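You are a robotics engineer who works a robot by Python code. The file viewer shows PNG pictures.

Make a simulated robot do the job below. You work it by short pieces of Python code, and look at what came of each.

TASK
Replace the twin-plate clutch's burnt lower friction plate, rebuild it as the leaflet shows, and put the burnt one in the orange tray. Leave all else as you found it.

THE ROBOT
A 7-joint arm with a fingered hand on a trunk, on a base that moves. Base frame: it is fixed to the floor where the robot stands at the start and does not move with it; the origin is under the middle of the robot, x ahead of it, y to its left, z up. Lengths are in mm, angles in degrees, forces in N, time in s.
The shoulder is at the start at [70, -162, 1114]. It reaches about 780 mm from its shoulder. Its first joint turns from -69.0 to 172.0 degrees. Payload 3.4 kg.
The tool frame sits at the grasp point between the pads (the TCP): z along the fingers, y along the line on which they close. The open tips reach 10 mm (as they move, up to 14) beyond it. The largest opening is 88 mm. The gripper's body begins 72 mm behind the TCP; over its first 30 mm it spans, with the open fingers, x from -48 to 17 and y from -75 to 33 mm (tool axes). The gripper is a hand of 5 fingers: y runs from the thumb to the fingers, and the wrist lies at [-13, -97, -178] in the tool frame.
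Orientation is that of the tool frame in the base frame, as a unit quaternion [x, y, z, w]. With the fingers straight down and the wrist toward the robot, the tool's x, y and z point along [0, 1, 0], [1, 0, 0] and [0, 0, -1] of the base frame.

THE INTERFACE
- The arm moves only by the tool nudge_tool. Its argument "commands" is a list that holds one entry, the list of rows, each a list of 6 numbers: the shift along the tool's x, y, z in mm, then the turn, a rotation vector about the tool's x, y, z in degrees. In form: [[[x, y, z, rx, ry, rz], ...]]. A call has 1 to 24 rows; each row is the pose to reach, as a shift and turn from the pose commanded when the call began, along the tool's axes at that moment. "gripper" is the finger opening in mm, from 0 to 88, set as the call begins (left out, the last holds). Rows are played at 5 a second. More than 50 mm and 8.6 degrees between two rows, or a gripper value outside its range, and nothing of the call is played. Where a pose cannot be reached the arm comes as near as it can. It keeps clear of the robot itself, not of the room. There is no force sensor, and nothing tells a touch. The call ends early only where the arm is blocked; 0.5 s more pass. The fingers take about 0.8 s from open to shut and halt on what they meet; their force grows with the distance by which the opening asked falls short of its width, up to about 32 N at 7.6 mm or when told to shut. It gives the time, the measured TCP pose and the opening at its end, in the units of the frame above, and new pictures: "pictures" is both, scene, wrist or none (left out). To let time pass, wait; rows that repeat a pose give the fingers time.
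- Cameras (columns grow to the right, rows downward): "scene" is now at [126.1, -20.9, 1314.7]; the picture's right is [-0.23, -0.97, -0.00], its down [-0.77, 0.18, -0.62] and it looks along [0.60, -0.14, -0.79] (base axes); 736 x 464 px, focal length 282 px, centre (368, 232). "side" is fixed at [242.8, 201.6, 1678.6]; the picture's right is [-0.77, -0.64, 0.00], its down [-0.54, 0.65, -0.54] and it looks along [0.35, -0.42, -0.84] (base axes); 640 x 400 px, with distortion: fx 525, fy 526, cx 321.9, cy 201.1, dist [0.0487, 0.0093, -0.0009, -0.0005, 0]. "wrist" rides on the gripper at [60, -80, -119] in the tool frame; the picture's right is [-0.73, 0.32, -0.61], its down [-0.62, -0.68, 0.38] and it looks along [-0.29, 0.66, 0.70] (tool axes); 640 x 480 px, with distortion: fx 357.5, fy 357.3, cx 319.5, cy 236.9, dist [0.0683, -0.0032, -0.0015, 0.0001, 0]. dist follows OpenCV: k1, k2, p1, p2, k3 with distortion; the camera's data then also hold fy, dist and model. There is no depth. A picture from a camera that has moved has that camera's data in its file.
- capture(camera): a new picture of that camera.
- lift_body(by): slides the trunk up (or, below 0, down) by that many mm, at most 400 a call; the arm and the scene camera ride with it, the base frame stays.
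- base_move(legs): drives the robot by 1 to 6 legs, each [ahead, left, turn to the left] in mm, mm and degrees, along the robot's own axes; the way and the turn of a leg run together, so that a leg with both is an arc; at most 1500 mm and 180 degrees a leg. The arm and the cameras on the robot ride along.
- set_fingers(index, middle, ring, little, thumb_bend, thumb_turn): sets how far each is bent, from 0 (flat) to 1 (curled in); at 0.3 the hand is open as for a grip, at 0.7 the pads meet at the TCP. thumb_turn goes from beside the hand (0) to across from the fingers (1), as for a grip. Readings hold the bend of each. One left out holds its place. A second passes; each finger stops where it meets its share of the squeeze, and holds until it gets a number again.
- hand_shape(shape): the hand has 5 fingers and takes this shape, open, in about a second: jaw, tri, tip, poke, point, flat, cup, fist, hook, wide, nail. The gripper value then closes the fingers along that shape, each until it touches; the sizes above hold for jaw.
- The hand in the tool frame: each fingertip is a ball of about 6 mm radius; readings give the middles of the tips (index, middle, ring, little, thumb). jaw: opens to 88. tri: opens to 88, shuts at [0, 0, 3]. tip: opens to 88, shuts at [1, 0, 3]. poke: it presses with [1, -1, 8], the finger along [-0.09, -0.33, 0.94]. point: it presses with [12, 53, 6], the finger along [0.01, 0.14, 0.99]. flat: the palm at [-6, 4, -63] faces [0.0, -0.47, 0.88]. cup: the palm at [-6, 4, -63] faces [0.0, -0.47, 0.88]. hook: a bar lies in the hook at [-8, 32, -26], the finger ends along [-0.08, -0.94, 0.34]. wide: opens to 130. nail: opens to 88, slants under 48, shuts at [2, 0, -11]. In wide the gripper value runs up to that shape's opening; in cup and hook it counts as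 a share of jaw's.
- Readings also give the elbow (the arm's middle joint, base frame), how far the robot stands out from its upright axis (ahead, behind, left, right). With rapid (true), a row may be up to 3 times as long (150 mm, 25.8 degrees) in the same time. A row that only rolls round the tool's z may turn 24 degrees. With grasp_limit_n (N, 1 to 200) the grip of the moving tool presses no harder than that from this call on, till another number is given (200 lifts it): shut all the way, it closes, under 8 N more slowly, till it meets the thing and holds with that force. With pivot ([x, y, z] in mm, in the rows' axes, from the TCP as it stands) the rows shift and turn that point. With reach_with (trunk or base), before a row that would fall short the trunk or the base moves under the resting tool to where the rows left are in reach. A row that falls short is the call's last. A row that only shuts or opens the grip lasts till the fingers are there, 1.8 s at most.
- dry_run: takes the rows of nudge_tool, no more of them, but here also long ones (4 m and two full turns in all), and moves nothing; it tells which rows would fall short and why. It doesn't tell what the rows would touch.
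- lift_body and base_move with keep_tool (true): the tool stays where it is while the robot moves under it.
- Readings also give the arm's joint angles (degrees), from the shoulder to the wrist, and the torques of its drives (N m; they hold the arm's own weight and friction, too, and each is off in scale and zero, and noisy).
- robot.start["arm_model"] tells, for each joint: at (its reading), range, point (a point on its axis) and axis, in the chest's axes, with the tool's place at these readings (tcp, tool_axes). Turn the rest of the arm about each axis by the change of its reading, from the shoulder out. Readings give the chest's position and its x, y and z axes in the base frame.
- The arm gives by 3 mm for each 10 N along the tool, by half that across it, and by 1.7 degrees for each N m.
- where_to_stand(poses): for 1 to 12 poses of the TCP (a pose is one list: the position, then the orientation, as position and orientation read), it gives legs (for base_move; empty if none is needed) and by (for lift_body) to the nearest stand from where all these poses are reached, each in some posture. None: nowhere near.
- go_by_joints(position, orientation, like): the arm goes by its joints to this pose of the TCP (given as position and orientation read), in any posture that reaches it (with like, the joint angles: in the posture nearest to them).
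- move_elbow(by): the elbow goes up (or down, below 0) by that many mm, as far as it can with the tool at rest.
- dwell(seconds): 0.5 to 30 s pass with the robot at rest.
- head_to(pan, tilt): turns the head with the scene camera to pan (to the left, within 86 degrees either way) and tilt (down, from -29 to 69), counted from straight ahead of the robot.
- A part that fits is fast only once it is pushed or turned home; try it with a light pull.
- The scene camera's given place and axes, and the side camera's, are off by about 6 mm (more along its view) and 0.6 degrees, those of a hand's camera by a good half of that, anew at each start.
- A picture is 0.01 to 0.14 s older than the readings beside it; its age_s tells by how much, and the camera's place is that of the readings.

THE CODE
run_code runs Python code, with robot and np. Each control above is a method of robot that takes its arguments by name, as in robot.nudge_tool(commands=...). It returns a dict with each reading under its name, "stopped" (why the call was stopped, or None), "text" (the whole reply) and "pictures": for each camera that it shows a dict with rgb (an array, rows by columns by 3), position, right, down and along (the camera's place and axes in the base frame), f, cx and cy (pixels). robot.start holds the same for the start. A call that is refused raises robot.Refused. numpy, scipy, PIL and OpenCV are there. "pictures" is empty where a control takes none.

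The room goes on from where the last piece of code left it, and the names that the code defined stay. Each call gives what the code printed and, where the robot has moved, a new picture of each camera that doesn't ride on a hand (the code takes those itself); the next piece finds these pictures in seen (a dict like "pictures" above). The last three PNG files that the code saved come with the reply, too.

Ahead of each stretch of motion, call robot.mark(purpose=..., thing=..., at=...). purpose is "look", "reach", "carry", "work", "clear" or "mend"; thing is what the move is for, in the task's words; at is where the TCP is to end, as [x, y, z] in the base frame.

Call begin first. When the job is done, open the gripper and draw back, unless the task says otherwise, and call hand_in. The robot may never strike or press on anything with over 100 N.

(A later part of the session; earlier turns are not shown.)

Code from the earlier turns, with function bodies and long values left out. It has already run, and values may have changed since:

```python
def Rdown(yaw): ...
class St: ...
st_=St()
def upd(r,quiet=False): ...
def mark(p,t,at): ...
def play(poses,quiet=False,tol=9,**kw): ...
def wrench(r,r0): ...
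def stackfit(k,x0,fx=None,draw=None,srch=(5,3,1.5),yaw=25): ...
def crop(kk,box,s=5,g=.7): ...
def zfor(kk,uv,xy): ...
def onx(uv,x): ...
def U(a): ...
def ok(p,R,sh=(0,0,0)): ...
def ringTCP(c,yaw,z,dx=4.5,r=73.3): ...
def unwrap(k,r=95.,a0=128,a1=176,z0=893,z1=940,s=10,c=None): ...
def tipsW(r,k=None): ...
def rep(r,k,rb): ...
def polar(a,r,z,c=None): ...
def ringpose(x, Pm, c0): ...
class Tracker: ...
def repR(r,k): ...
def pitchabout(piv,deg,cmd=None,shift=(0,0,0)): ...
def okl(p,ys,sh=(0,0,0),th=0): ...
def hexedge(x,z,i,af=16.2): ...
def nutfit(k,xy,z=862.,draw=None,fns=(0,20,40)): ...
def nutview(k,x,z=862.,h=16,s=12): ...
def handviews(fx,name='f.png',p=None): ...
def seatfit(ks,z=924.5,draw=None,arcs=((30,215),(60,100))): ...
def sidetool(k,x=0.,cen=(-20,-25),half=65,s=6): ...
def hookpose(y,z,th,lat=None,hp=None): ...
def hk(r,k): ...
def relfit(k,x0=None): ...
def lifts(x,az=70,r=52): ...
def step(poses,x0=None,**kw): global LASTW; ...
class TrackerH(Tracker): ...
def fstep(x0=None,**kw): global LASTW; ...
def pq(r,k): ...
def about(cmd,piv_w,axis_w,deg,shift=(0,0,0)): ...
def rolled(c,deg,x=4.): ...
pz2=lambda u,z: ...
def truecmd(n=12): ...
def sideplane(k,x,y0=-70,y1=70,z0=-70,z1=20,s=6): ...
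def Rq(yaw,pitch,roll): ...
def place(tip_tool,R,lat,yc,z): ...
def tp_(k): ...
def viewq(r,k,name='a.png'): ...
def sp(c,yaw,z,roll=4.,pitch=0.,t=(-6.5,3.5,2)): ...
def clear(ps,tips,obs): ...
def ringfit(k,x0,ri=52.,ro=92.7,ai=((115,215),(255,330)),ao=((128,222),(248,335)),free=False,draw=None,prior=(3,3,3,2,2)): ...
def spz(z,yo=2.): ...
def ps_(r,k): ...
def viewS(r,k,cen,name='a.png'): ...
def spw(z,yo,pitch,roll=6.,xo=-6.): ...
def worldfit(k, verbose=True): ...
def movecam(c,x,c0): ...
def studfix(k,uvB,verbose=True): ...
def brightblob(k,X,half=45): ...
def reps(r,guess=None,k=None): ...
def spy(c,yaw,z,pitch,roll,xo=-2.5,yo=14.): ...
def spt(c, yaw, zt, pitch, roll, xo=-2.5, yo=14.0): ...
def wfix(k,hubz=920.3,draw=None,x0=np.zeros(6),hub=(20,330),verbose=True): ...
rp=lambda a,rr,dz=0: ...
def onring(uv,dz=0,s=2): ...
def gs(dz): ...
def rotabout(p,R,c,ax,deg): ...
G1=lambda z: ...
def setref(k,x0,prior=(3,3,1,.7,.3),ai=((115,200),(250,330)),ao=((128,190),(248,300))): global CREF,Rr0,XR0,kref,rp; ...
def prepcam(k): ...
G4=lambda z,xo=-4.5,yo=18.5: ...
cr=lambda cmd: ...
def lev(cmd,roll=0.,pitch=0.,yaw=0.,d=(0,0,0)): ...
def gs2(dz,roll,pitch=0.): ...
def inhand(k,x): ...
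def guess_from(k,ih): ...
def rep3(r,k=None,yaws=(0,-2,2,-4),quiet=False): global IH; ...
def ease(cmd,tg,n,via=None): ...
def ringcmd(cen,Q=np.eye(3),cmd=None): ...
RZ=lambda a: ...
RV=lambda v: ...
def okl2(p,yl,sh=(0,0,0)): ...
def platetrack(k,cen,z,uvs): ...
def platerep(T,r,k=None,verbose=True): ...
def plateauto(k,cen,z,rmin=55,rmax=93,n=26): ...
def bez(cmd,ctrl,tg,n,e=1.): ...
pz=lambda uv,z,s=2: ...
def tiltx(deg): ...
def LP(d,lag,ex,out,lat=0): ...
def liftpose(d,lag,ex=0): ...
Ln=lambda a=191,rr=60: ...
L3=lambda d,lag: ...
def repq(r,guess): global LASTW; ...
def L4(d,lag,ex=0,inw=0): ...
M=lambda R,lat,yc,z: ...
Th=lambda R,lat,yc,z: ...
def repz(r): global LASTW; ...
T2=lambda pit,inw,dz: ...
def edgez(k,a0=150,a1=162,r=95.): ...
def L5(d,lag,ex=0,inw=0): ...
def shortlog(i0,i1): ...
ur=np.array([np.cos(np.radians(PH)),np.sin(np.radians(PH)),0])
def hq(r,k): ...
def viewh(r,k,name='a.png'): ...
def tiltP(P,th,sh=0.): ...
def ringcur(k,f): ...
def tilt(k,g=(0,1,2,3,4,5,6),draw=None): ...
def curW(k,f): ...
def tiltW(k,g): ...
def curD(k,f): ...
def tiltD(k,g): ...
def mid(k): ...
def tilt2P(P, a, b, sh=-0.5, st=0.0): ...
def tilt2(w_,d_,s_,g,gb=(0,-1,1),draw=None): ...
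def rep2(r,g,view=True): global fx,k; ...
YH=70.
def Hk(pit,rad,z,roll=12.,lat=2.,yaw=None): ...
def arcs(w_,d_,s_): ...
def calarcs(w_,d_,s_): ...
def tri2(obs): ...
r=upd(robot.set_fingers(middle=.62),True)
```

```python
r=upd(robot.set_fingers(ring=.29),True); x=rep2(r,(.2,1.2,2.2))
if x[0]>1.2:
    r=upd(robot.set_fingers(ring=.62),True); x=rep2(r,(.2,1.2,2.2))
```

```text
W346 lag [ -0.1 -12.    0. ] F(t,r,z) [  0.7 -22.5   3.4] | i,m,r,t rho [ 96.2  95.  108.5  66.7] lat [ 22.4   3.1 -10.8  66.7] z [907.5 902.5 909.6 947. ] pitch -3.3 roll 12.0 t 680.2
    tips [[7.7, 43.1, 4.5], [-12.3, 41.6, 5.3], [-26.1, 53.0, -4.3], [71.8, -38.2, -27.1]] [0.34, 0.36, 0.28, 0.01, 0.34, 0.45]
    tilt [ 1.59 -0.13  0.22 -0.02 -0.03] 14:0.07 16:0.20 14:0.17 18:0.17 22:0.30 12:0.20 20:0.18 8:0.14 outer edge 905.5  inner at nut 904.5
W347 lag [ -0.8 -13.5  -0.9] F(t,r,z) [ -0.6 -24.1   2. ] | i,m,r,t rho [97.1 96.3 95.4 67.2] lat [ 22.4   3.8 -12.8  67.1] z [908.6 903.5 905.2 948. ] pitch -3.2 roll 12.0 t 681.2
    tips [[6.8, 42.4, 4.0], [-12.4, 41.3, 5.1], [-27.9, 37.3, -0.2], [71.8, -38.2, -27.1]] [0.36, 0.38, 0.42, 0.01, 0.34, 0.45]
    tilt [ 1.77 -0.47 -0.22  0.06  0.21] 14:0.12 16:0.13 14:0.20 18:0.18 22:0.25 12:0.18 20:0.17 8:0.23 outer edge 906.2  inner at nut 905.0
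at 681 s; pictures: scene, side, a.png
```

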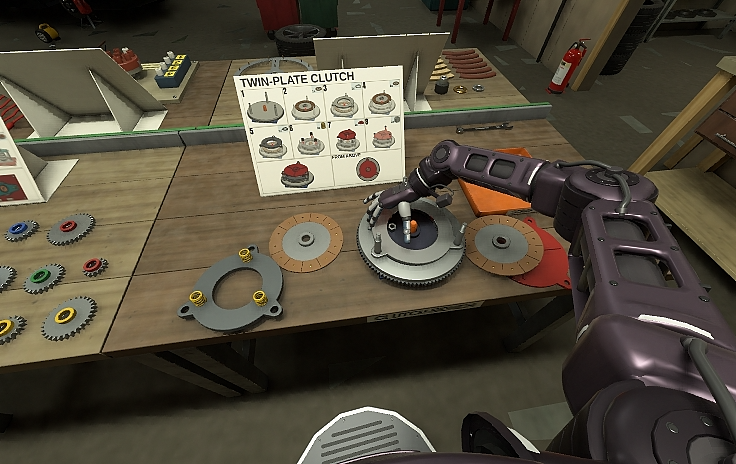

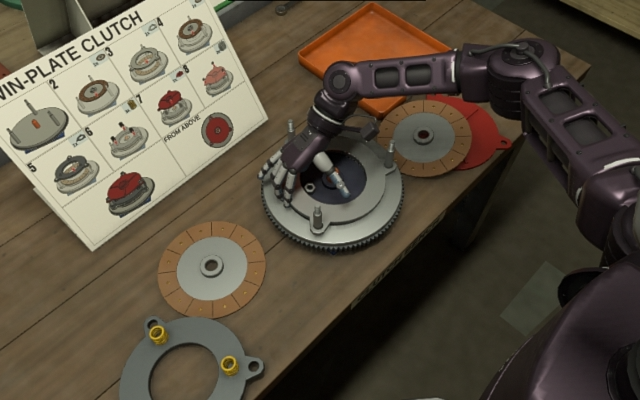

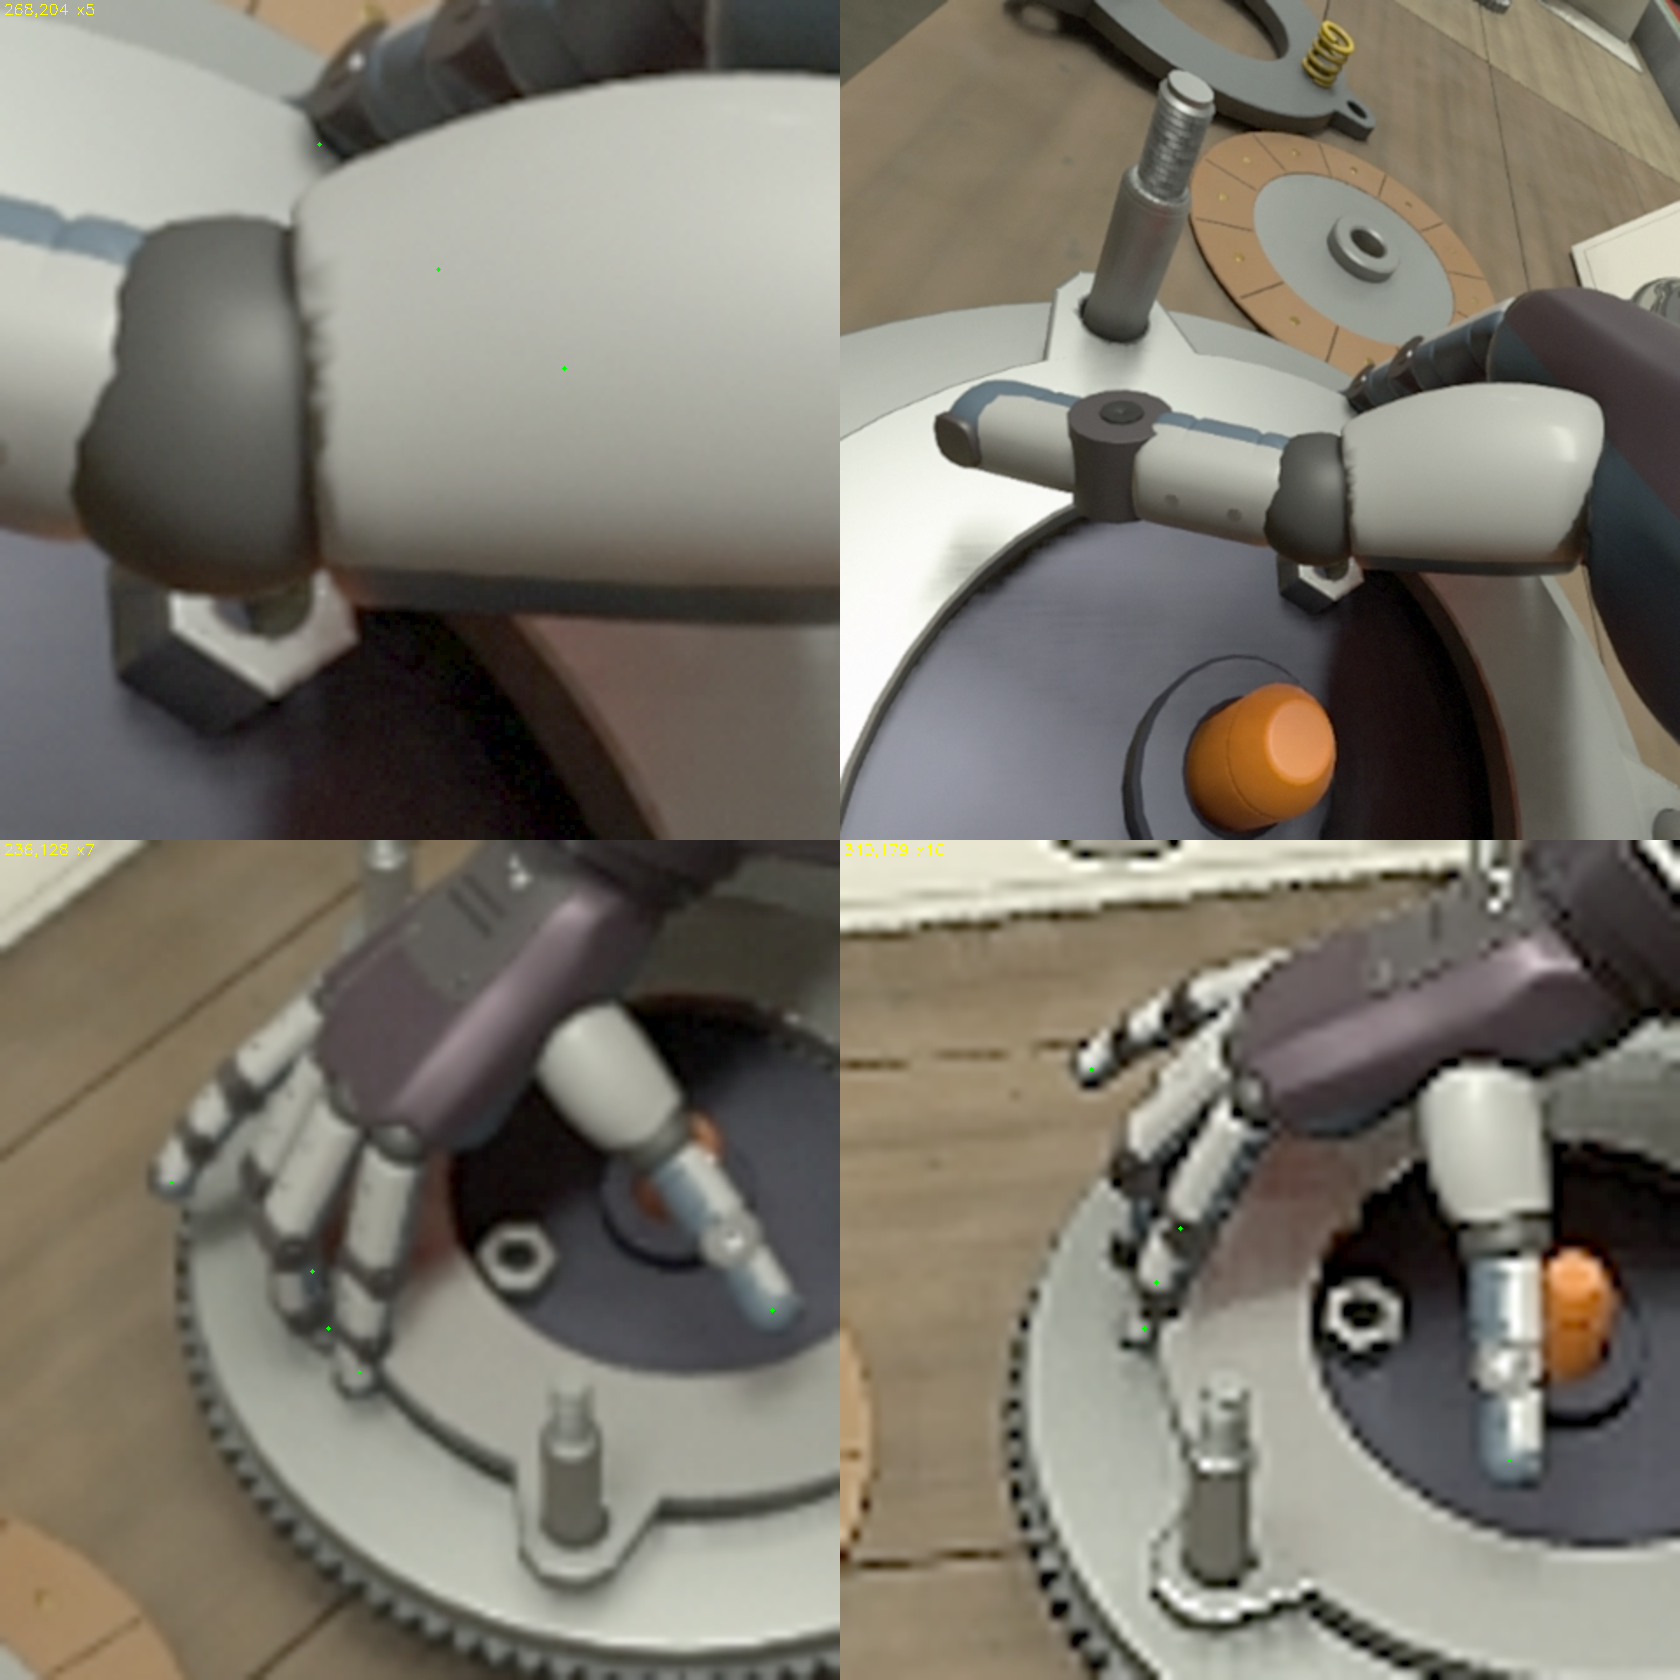

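```python
cg6=(st_.cmd[0].copy(),st_.cmd[1].copy()); PV6=cg6[0]+cg6[1]@np.array([-12,38.,3.5]); AX6=Rdown(YH)[:,0]
def L6(dp,dz,inw=0.): return about(cg6,PV6,AX6,dp,np.array([0,0,dz])-inw*ur)
mark('work','intermediate ring',L6(9,16,4)[0])
r=play([L6(3,1.5,2),L6(6,4,3.5),L6(8.5,7,4),L6(10,10.5,4)],quiet=True,tol=26)
x=rep2(r,(1.2,2.2,3.2,4.2))
```

```text
W348 lag [ -0.4 -15.    4.2] F(t,r,z) [  0.2 -30.7  15.4] | i,m,r,t rho [95.1 95.  94.  68.1] lat [ 22.4   4.5 -10.5  67.3] z [912.8 906.7 908.7 967.2] pitch 7.3 roll 12.3 t 682.4
    tips [[6.7, 42.5, 4.1], [-12.3, 43.0, 6.1], [-26.2, 39.1, 1.5], [71.8, -38.2, -27.1]] [0.35, 0.36, 0.4, 0.01, 0.34, 0.45]
    tilt [ 2.89 -0.33  0.07  0.    0.34] 14:0.09 16:0.12 14:0.16 18:0.17 21:0.33 12:0.16 19:0.20 8:0.35 outer edge 909.8  inner at nut 908.0
at 682 s; pictures: scene, side, a.png
```

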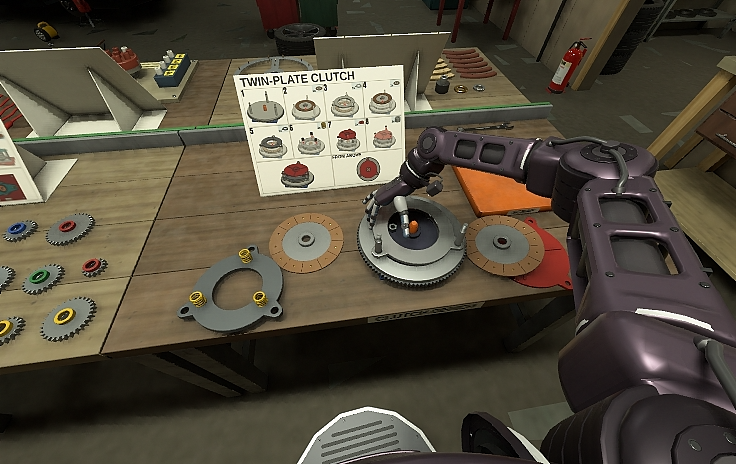

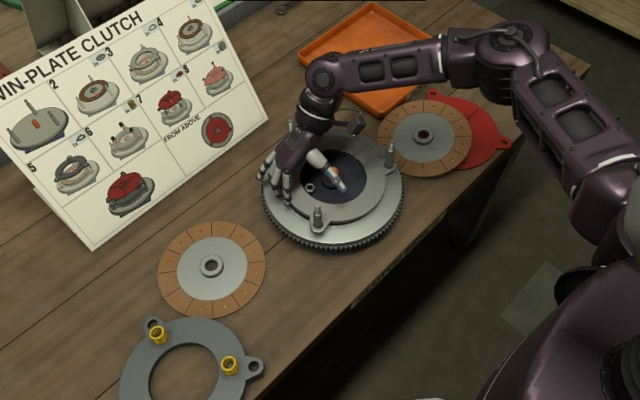

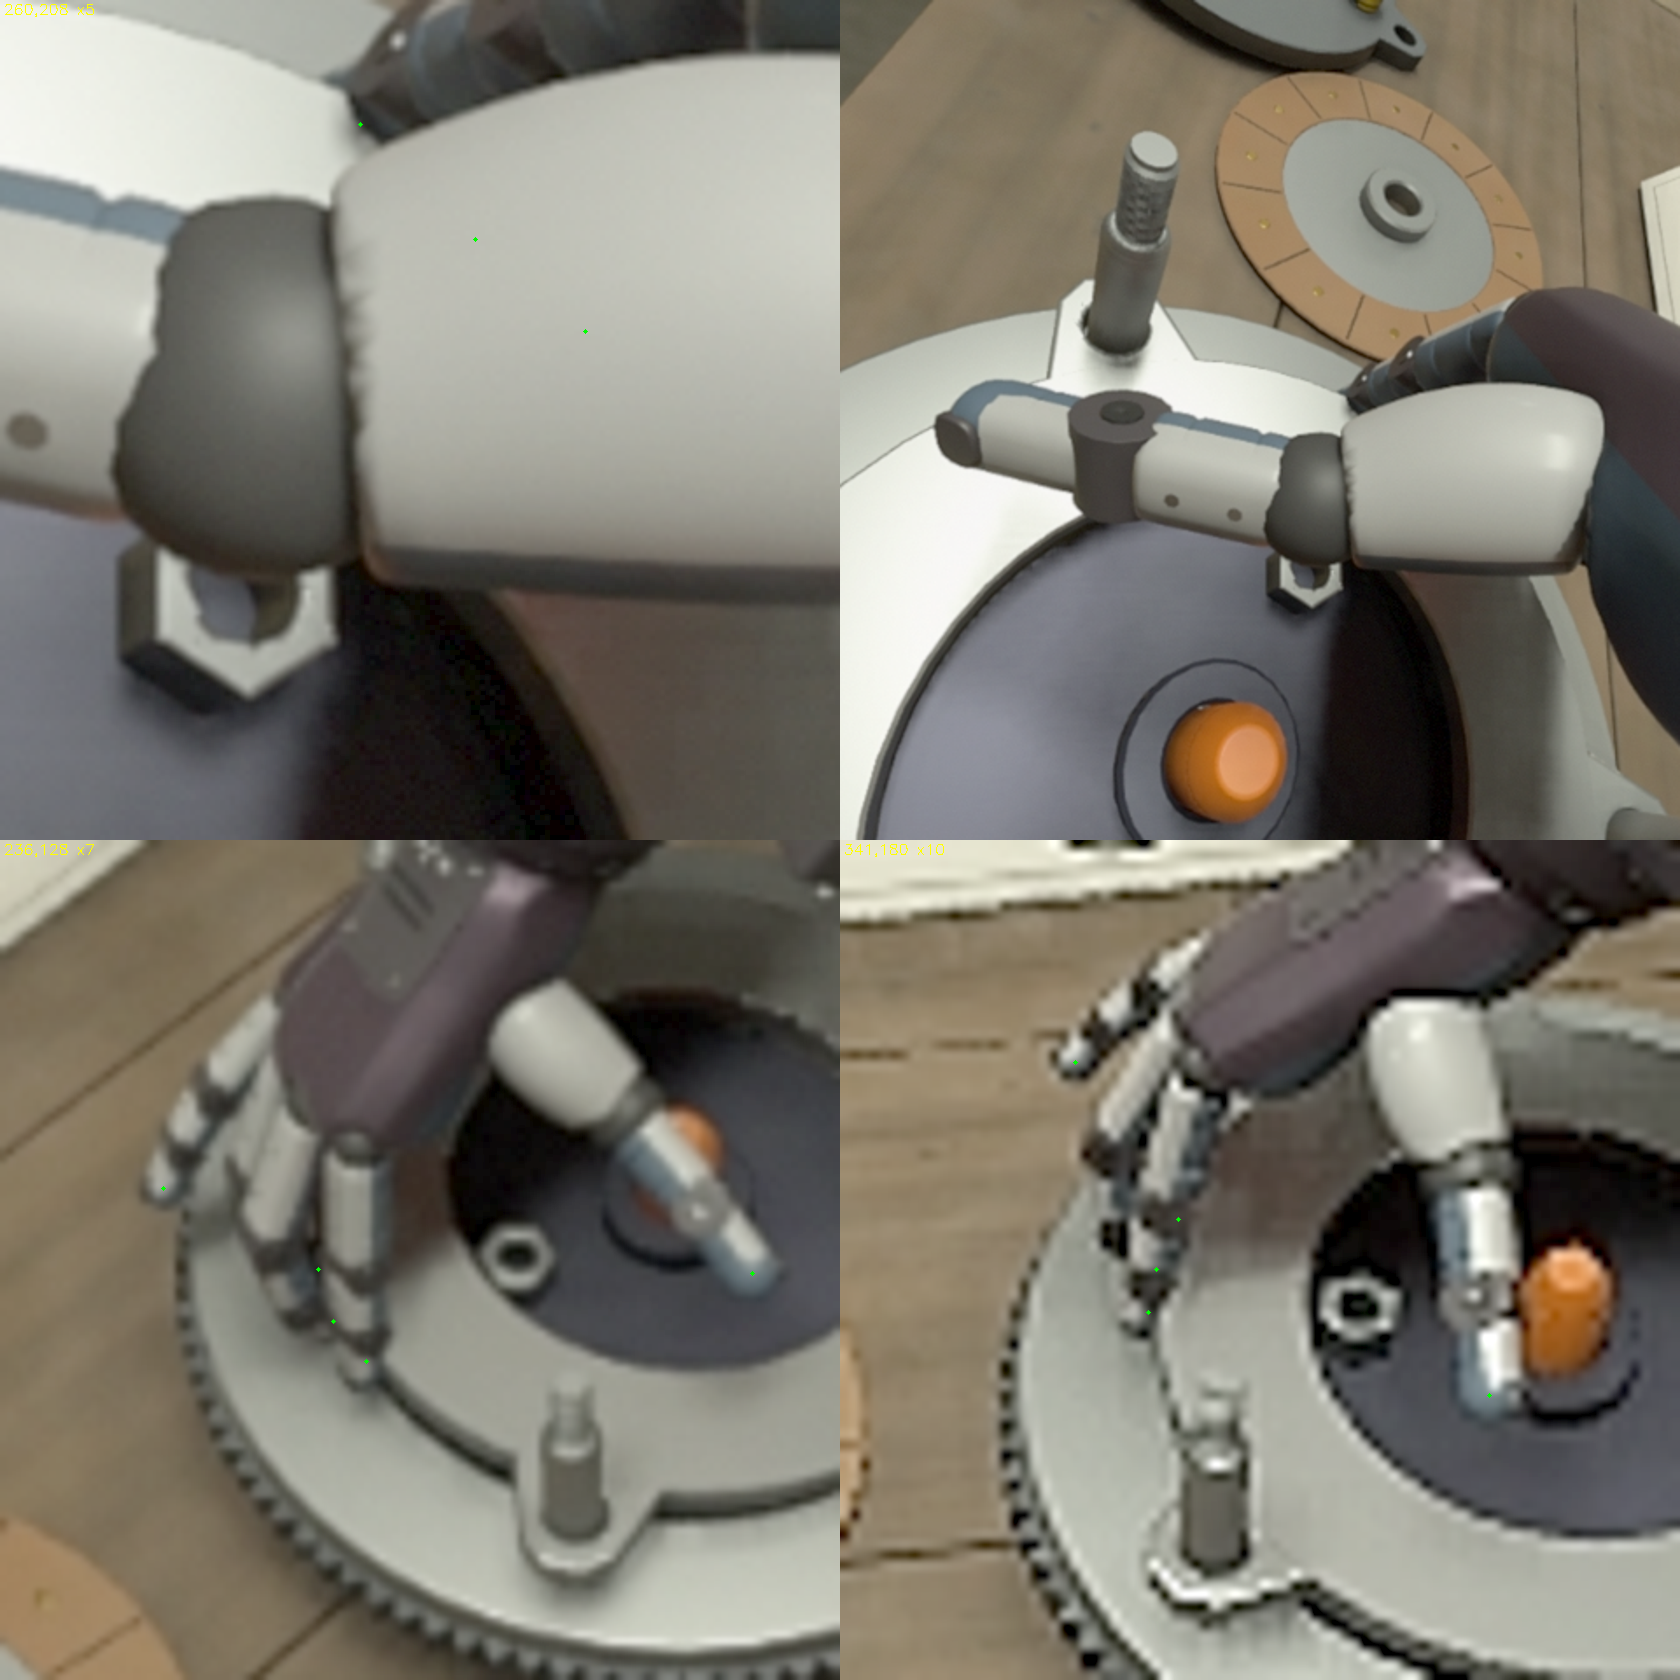

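```python
r=play([L6(10,13,3.5),L6(10,15.5,3.3),L6(10,18,3.2),L6(10,20,3.2)],quiet=True,tol=26)
x=rep2(r,(2.5,3.5,4.5,5.5))
```

```text
W349 lag [ -0.3 -14.4   6.3] F(t,r,z) [ -0.1 -28.5  15.7] | i,m,r,t rho [95.2 95.2 94.3 67.9] lat [ 22.3   4.4 -10.7  67.1] z [920.3 914.2 916.2 974.6] pitch 7.2 roll 12.4 t 683.5
    tips [[6.7, 42.5, 4.1], [-12.3, 43.0, 6.1], [-26.2, 39.1, 1.5], [71.8, -38.2, -27.1]] [0.35, 0.36, 0.4, 0.01, 0.34, 0.45]
    tilt [ 5.11 -0.54  0.72  0.24  0.26] 14:0.08 16:0.14 14:0.16 18:0.36 19:0.30 12:0.16 19:0.20 6:0.36 outer edge 917.0  inner at nut 913.8
at 683 s; pictures: scene, side, a.png
```

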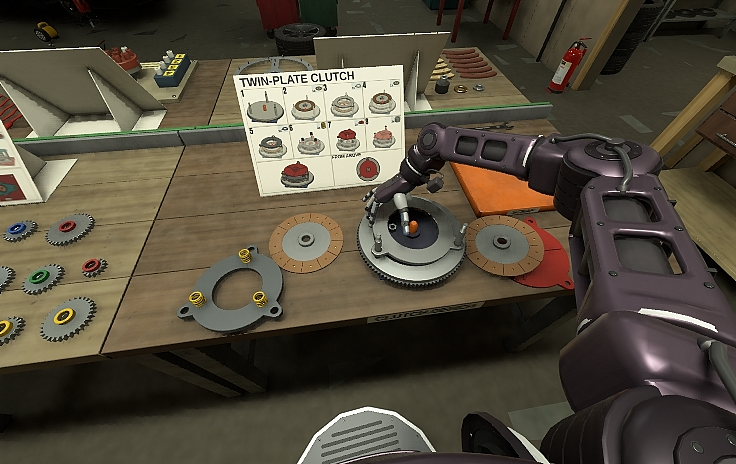

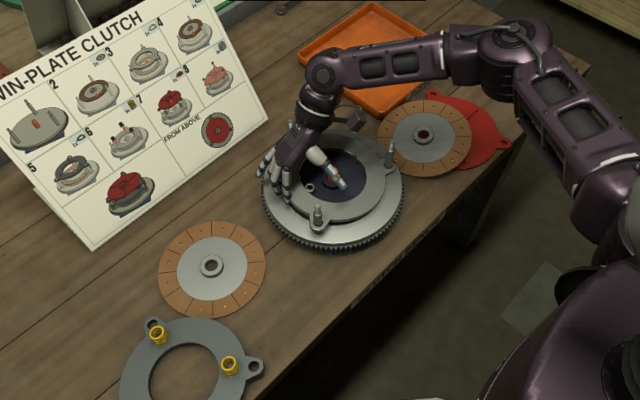

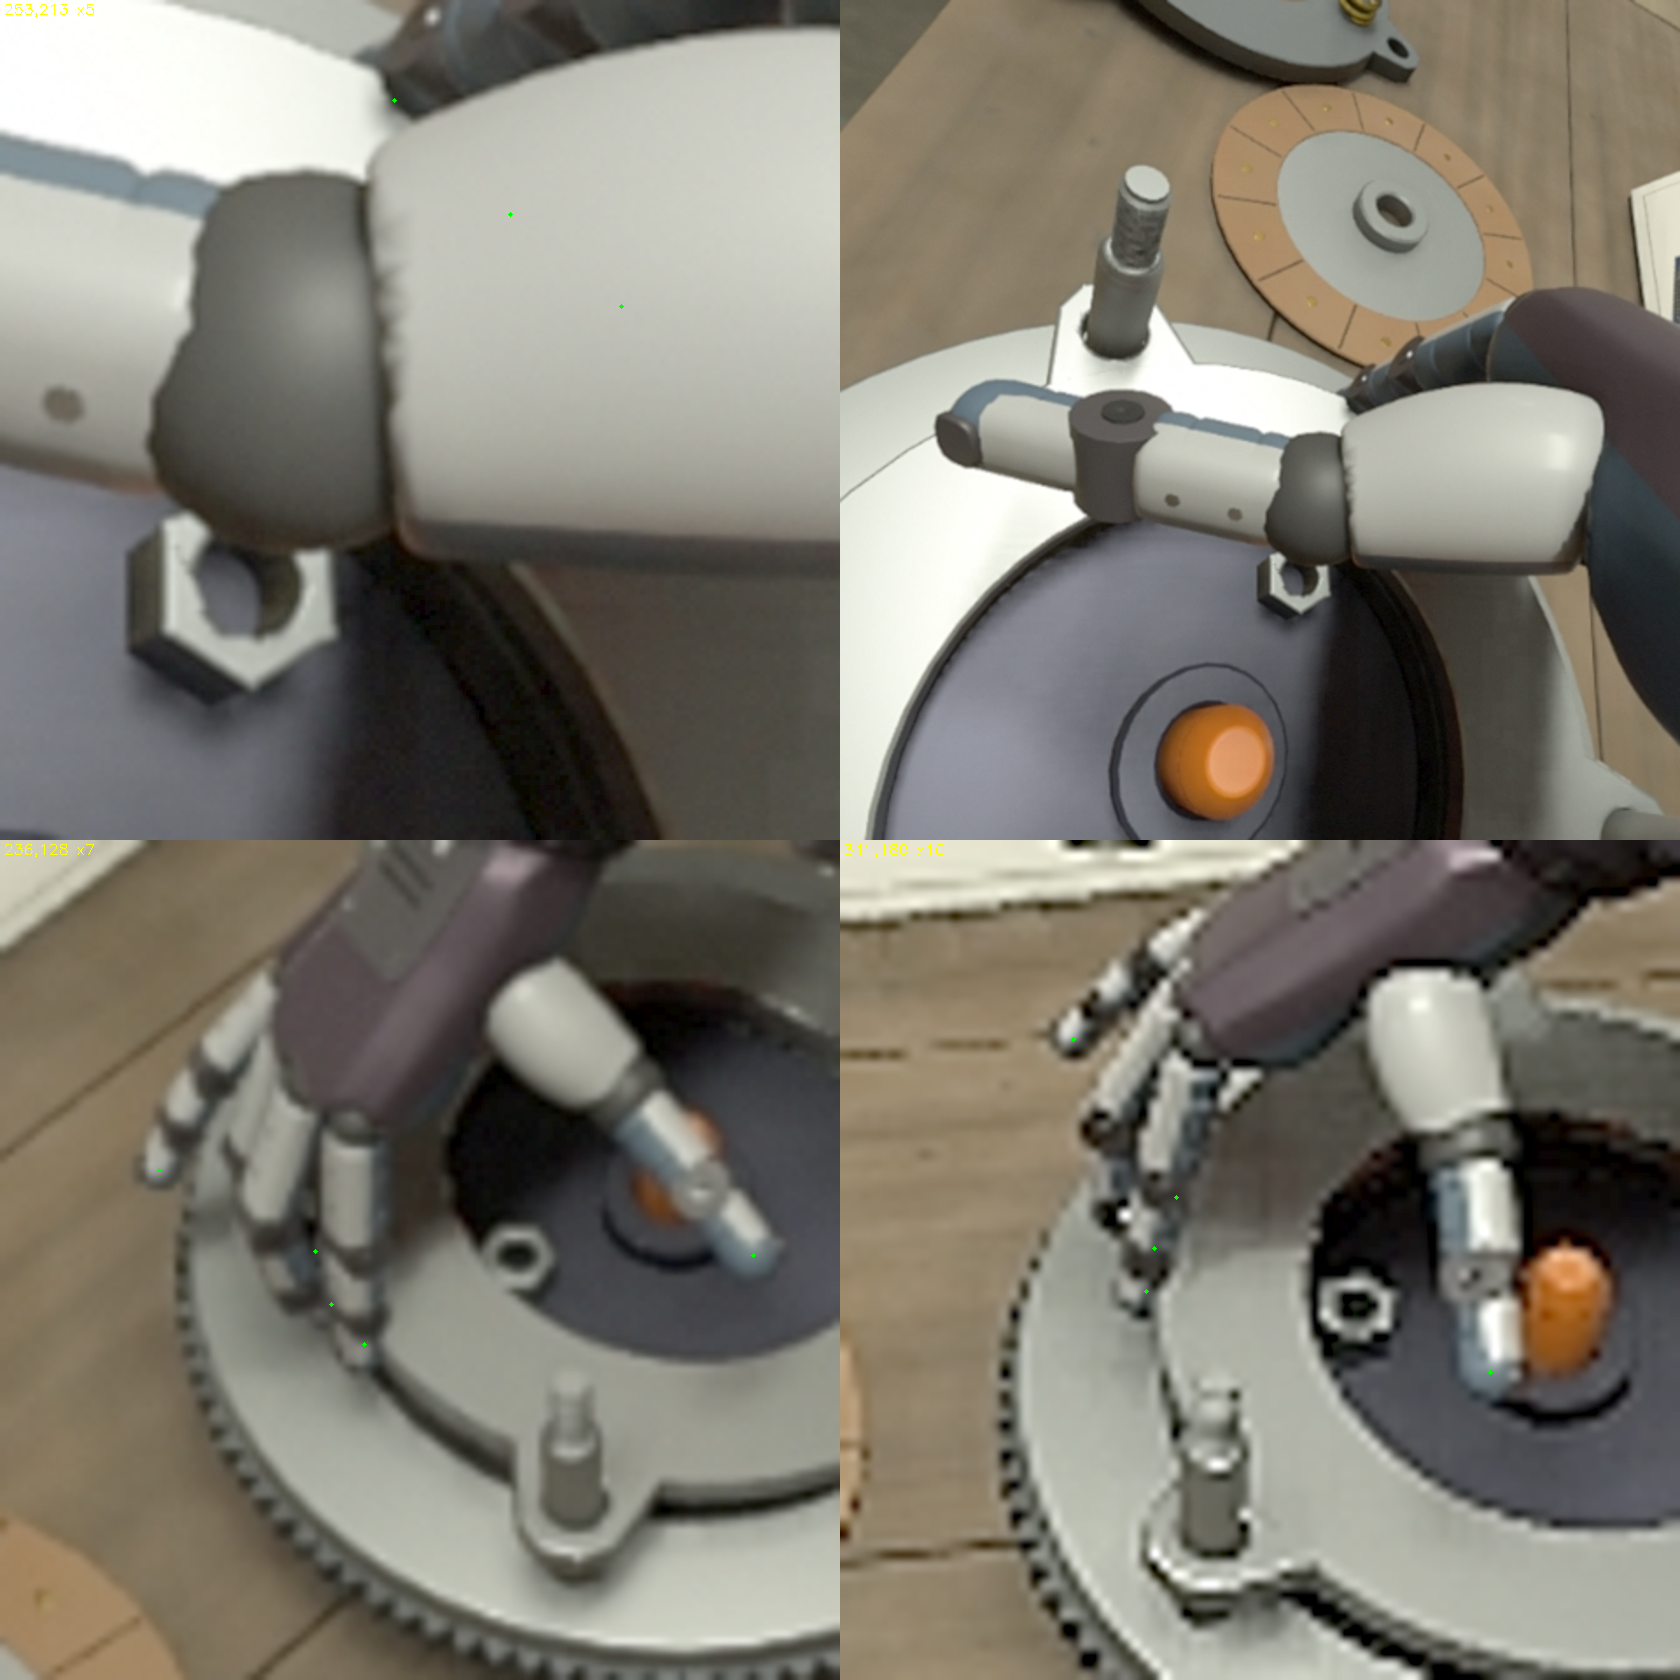

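```python
mark('reach','nut',st_.cmd[0])
r=upd(robot.set_fingers(thumb_bend=.53,thumb_turn=1),True); x=rep2(r,(3.5,4.5,5.2))
```

```text
W350 lag [ -0.4 -14.4   6.2] F(t,r,z) [ -0.1 -27.4  14.2] | i,m,r,t rho [95.3 95.1 94.2 27.9] lat [ 22.4   4.4 -10.6   5.7] z [920.4 914.3 916.2 928.5] pitch 7.3 roll 12.4 t 684.7
    tips [[6.7, 42.5, 4.1], [-12.3, 43.0, 6.1], [-26.2, 39.1, 1.5], [0.2, -25.0, 3.1]] [0.35, 0.36, 0.4, 0.01, 0.58, 0.99]
    tilt [ 5.12 -0.46  0.69  0.37  0.33] 14:0.15 9:0.08 14:0.14 18:0.38 19:0.34 12:0.13 20:0.19 6:0.36 outer edge 917.0  inner at nut 913.8
at 685 s; pictures: scene, side, a.png
```

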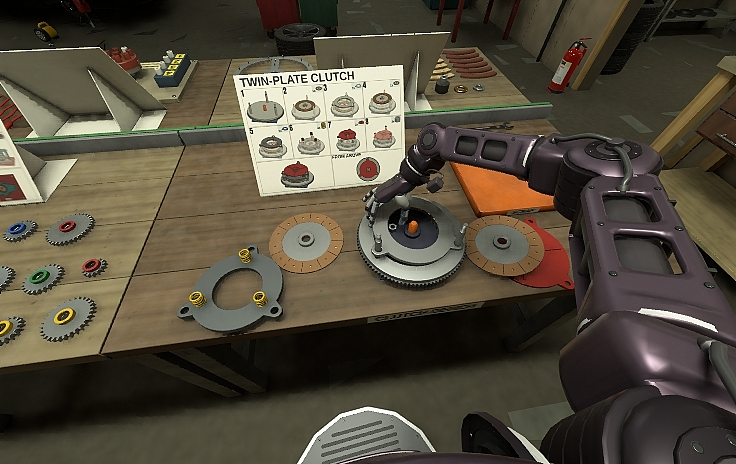

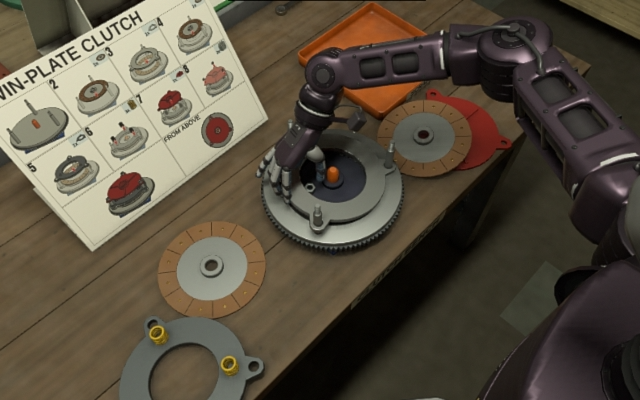

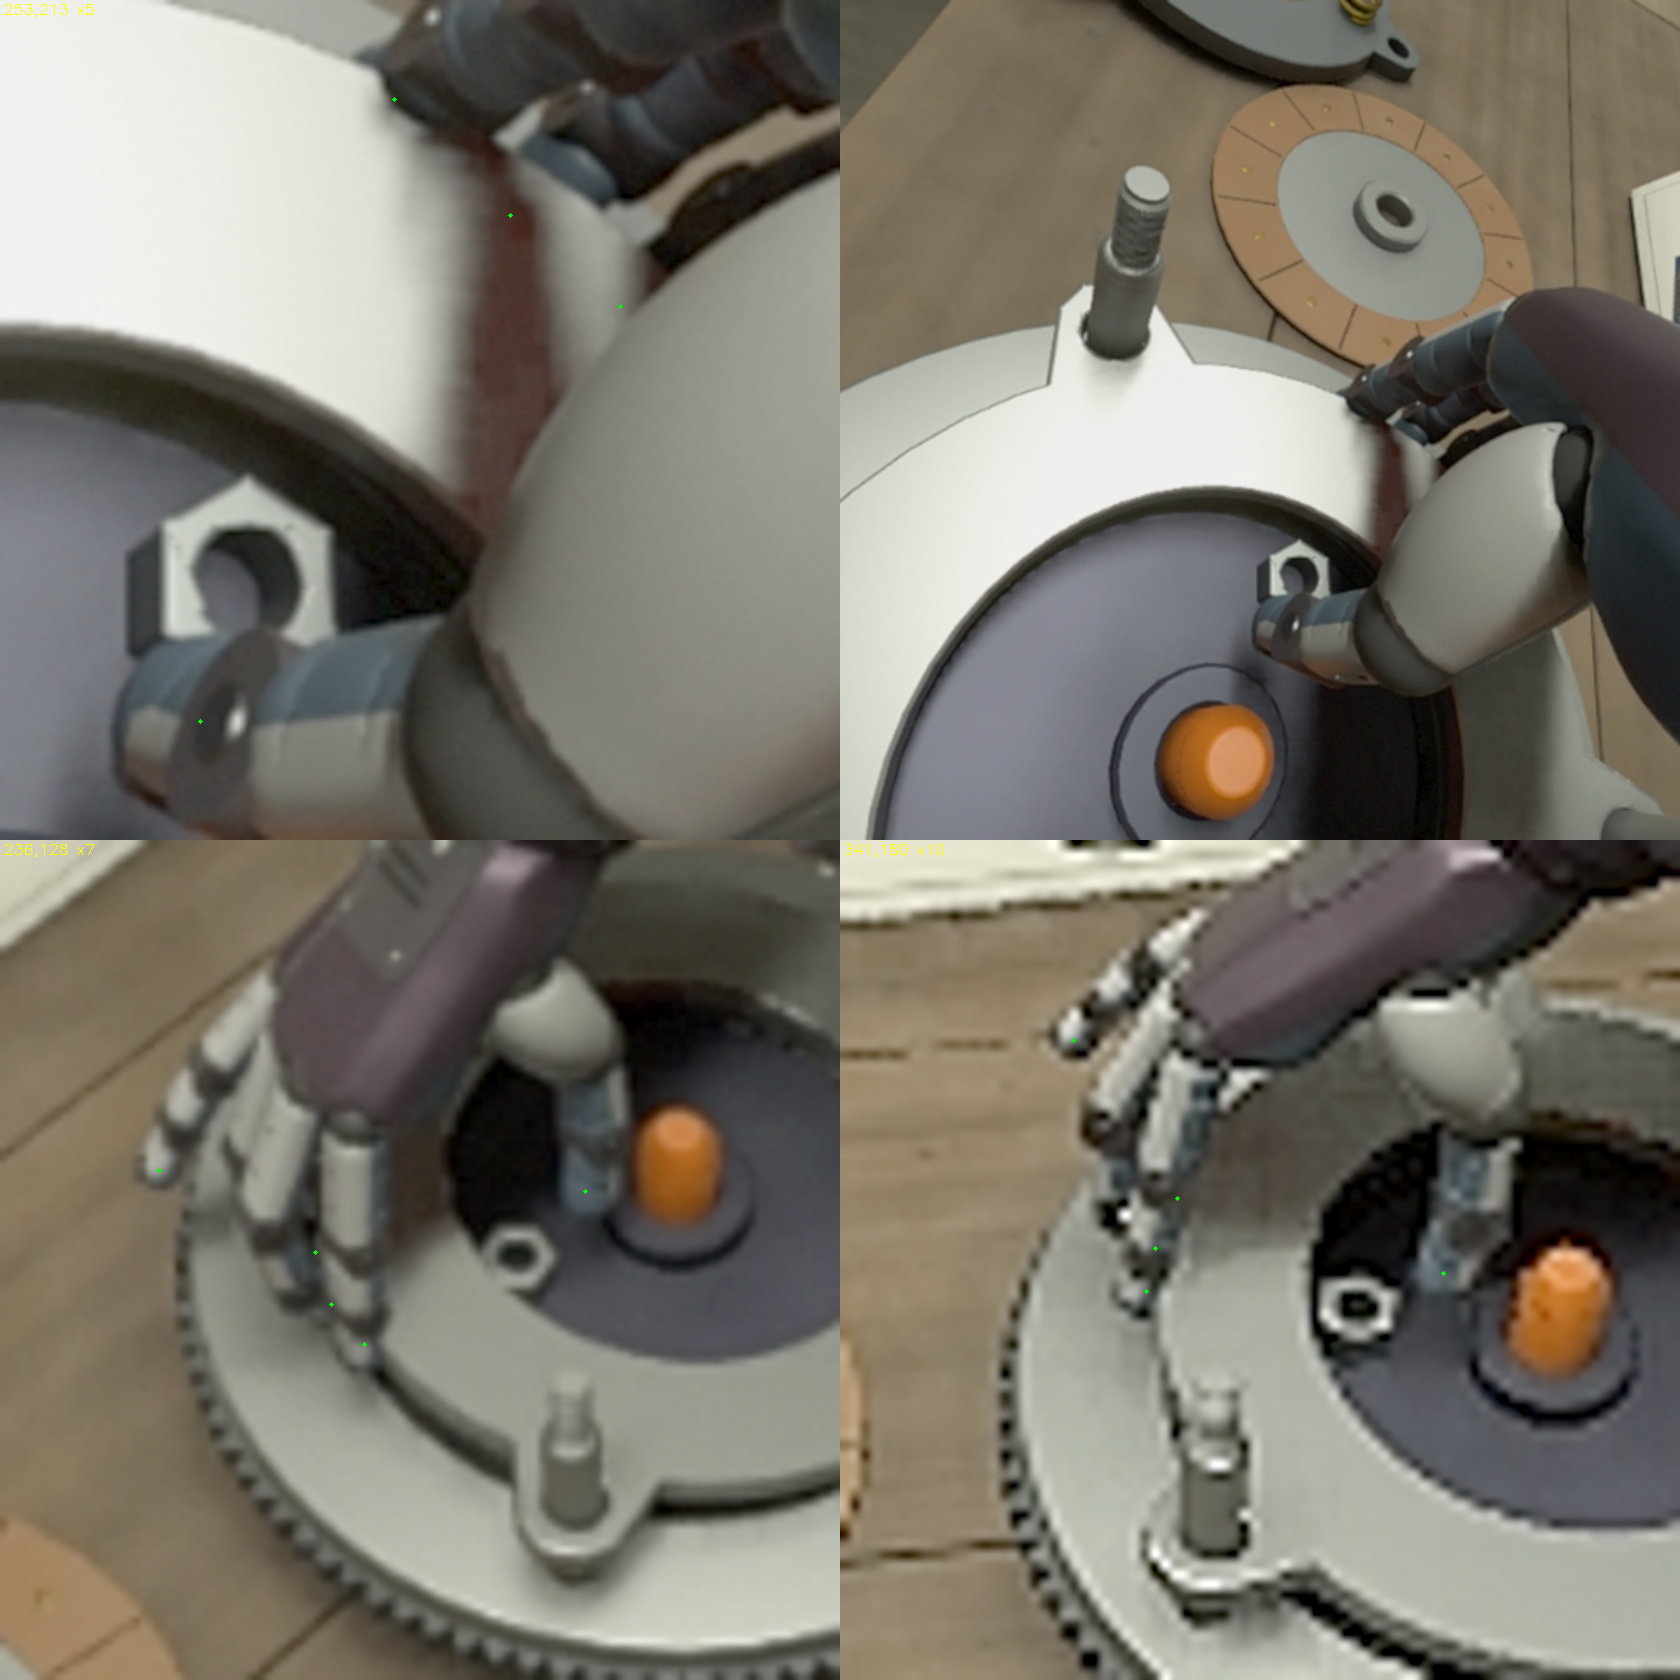

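```python
r=play([L6(8,19,3.3),L6(5,18,3.5),L6(2,17,3.7),L6(-1.5,16.3,4),L6(-4,16,4)],quiet=True,tol=26)
x=rep2(r,(3.5,4.5,5.2))
```

```text
W351 lag [ -1.3 -16.1   2.7] F(t,r,z) [  0.8 -31.2   6.9] | i,m,r,t rho [97.5 96.6 94.6 28.4] lat [ 24.2   4.1 -11.7   6. ] z [921.6 916.9 916.2 913.2] pitch -6.8 roll 12.3 t 686.2
    tips [[7.9, 44.3, 3.9], [-12.8, 42.9, 4.0], [-27.7, 38.0, 0.9], [-0.3, -24.8, 2.3]] [0.35, 0.36, 0.4, 0.01, 0.56, 1.0]
    tilt [ 5.06 -0.45  0.12  0.4   0.33] 14:0.13 8:0.13 14:0.17 18:0.42 19:0.29 12:0.11 19:0.22 6:0.32 outer edge 916.8  inner at nut 913.7
at 686 s; pictures: scene, side, a.png
```

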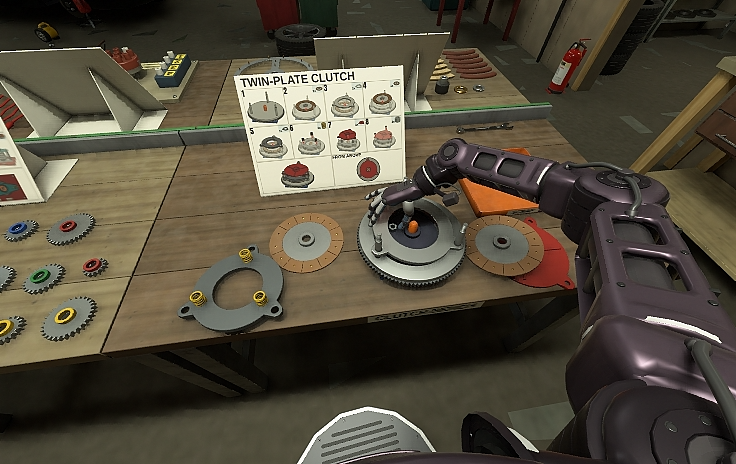

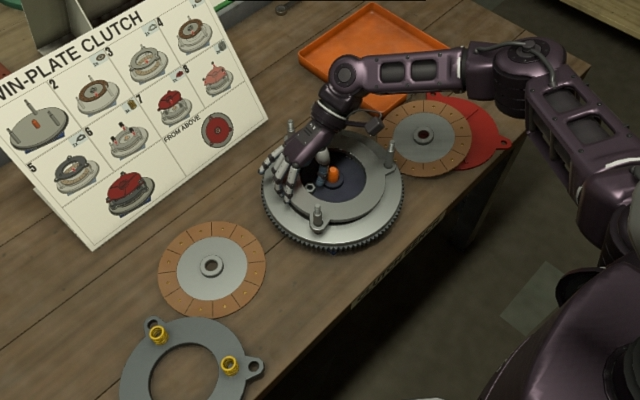

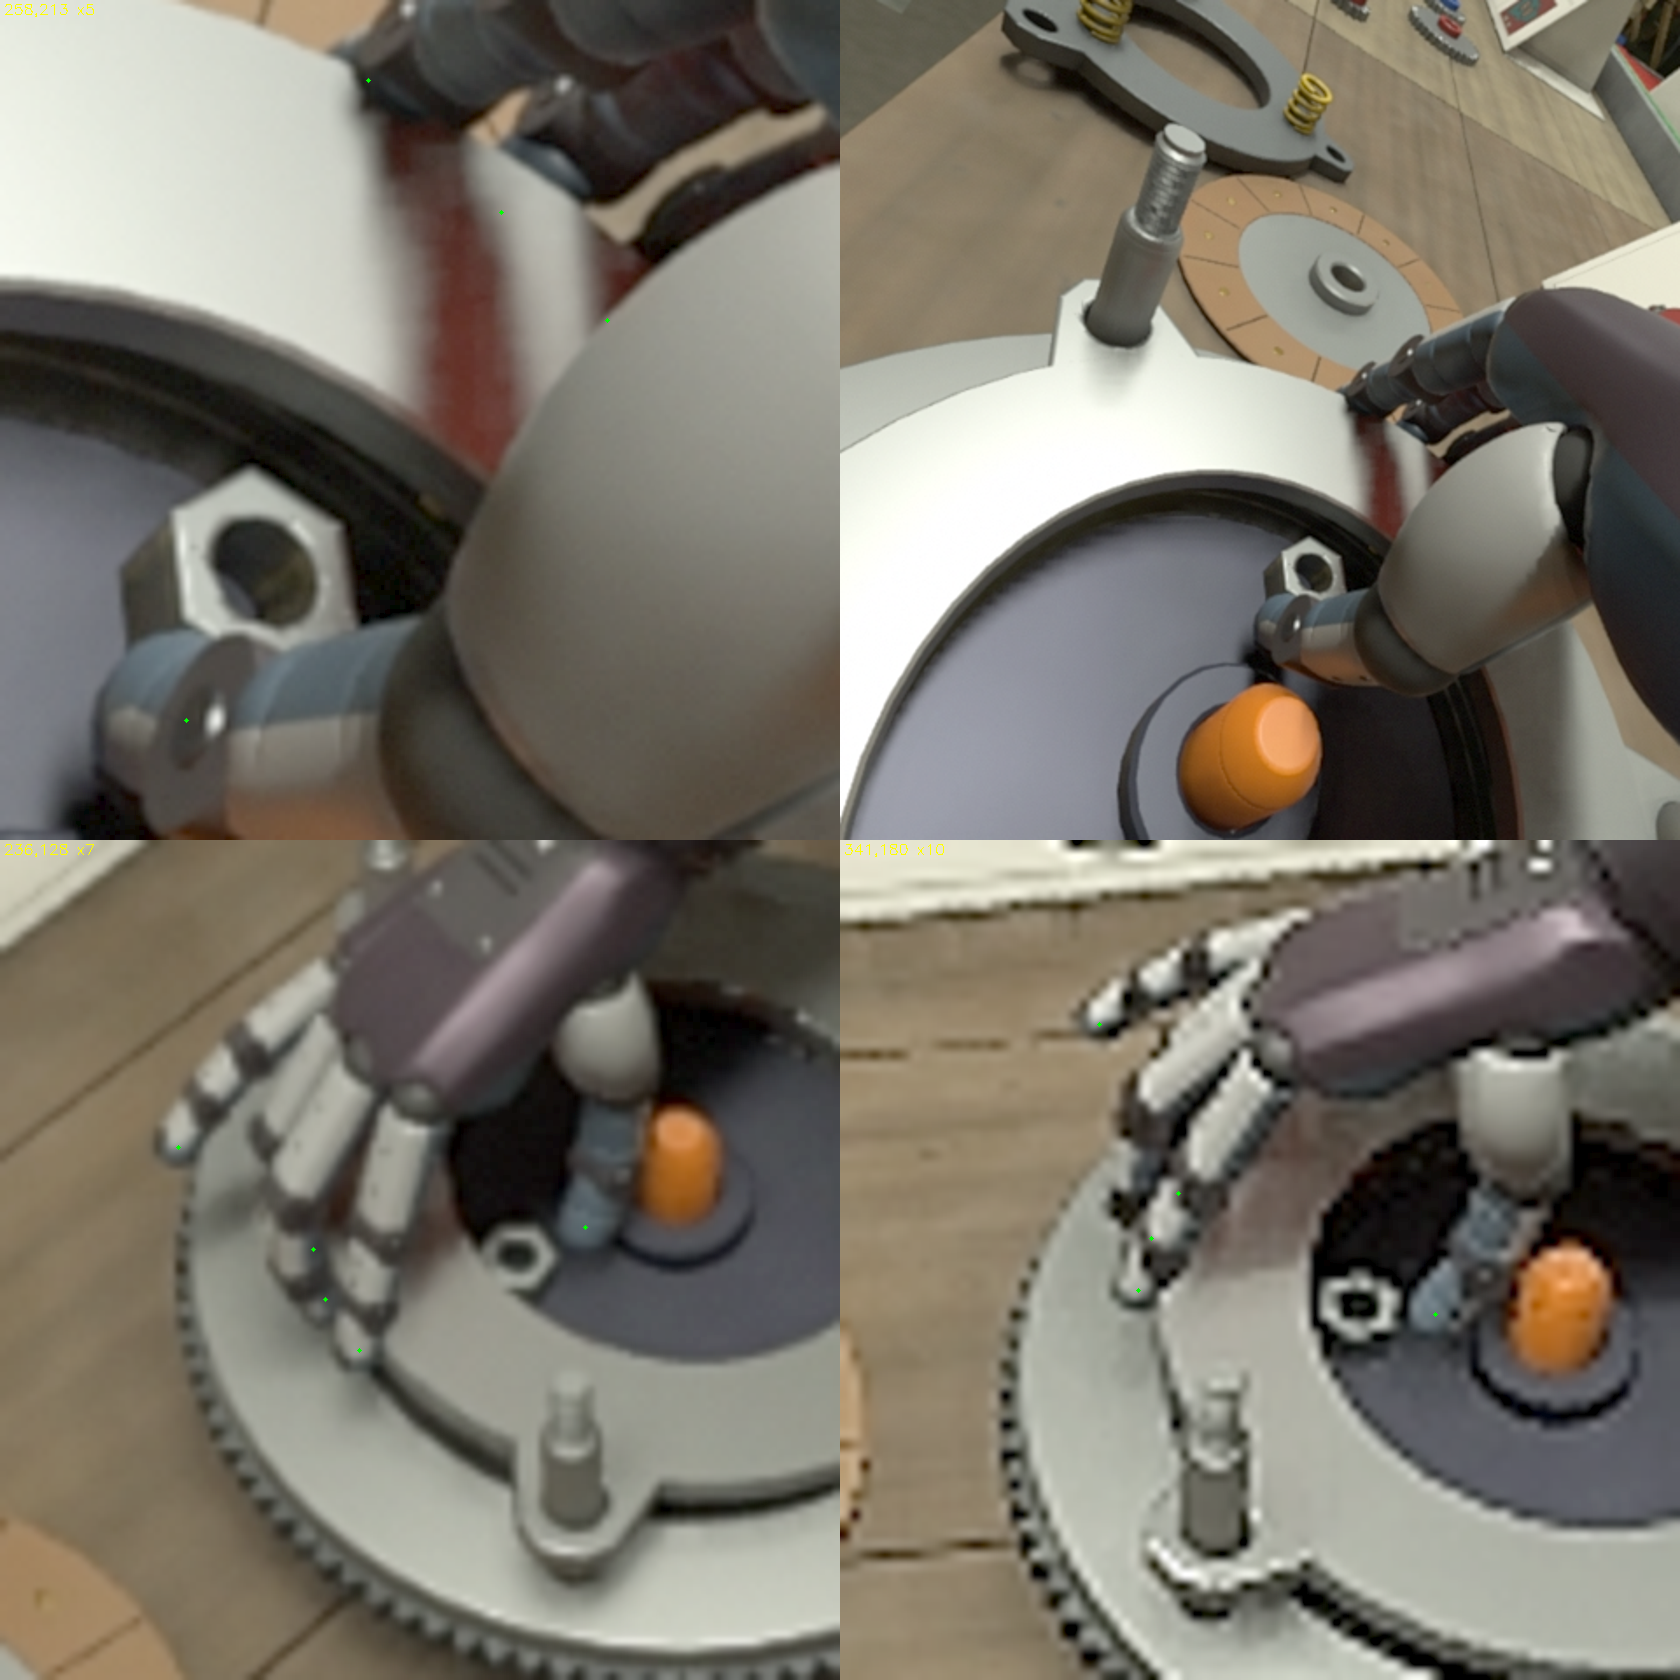

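```python
mark('work','nut',L6(-7,14.8,4)[0])
r=play([L6(-5.5,15.3,4),L6(-7,14.8,4)],quiet=True,tol=26)
x=rep2(r,(3.5,4.5,5.2))
if x[0]>4.75:
    r=upd(robot.set_fingers(thumb_bend=.70),True); x=rep2(r,(3.5,4.5,5.2))
```

```text
W352 lag [ -1.4 -16.2   1.6] F(t,r,z) [  3.  -32.7   6.2] | i,m,r,t rho [97.4 94.9 94.8 28.8] lat [ 24.5   4.7 -11.3   6.1] z [921.8 915.8 916.2 909.8] pitch -9.8 roll 12.0 t 687.0
    tips [[7.9, 44.3, 3.9], [-12.5, 41.0, 5.1], [-27.7, 38.0, 0.9], [-0.3, -24.8, 2.3]] [0.35, 0.36, 0.41, 0.01, 0.56, 1.0]
    tilt [ 5.05 -0.46 -0.03  0.23  0.24] 14:0.18 8:0.11 14:0.18 18:0.41 18:0.28 12:0.14 19:0.26 6:0.34 outer edge 916.8  inner at nut 913.6
W353 lag [ -1.2 -14.7   0.5] F(t,r,z) [  2.2 -29.6   4.8] | i,m,r,t rho [96.9 96.1 95.2 47.2] lat [ 24.9   4.1 -11.1   7.2] z [922.1 917.3 917.4 915.5] pitch -9.5 roll 12.4 t 688.3
    tips [[8.2, 45.2, 4.7], [-13.1, 43.7, 4.7], [-27.5, 40.1, 0.8], [-1.8, -4.3, 0.9]] [0.34, 0.34, 0.39, 0.01, 0.7, 1.0]
    tilt [ 5.18 -0.64  0.48  0.42  0.34] 14:0.15 11:0.17 14:0.16 18:0.43 19:0.29 12:0.10 19:0.29 7:0.37 outer edge 917.2  inner at nut 914.0
at 688 s; pictures: scene, side, a.png
```

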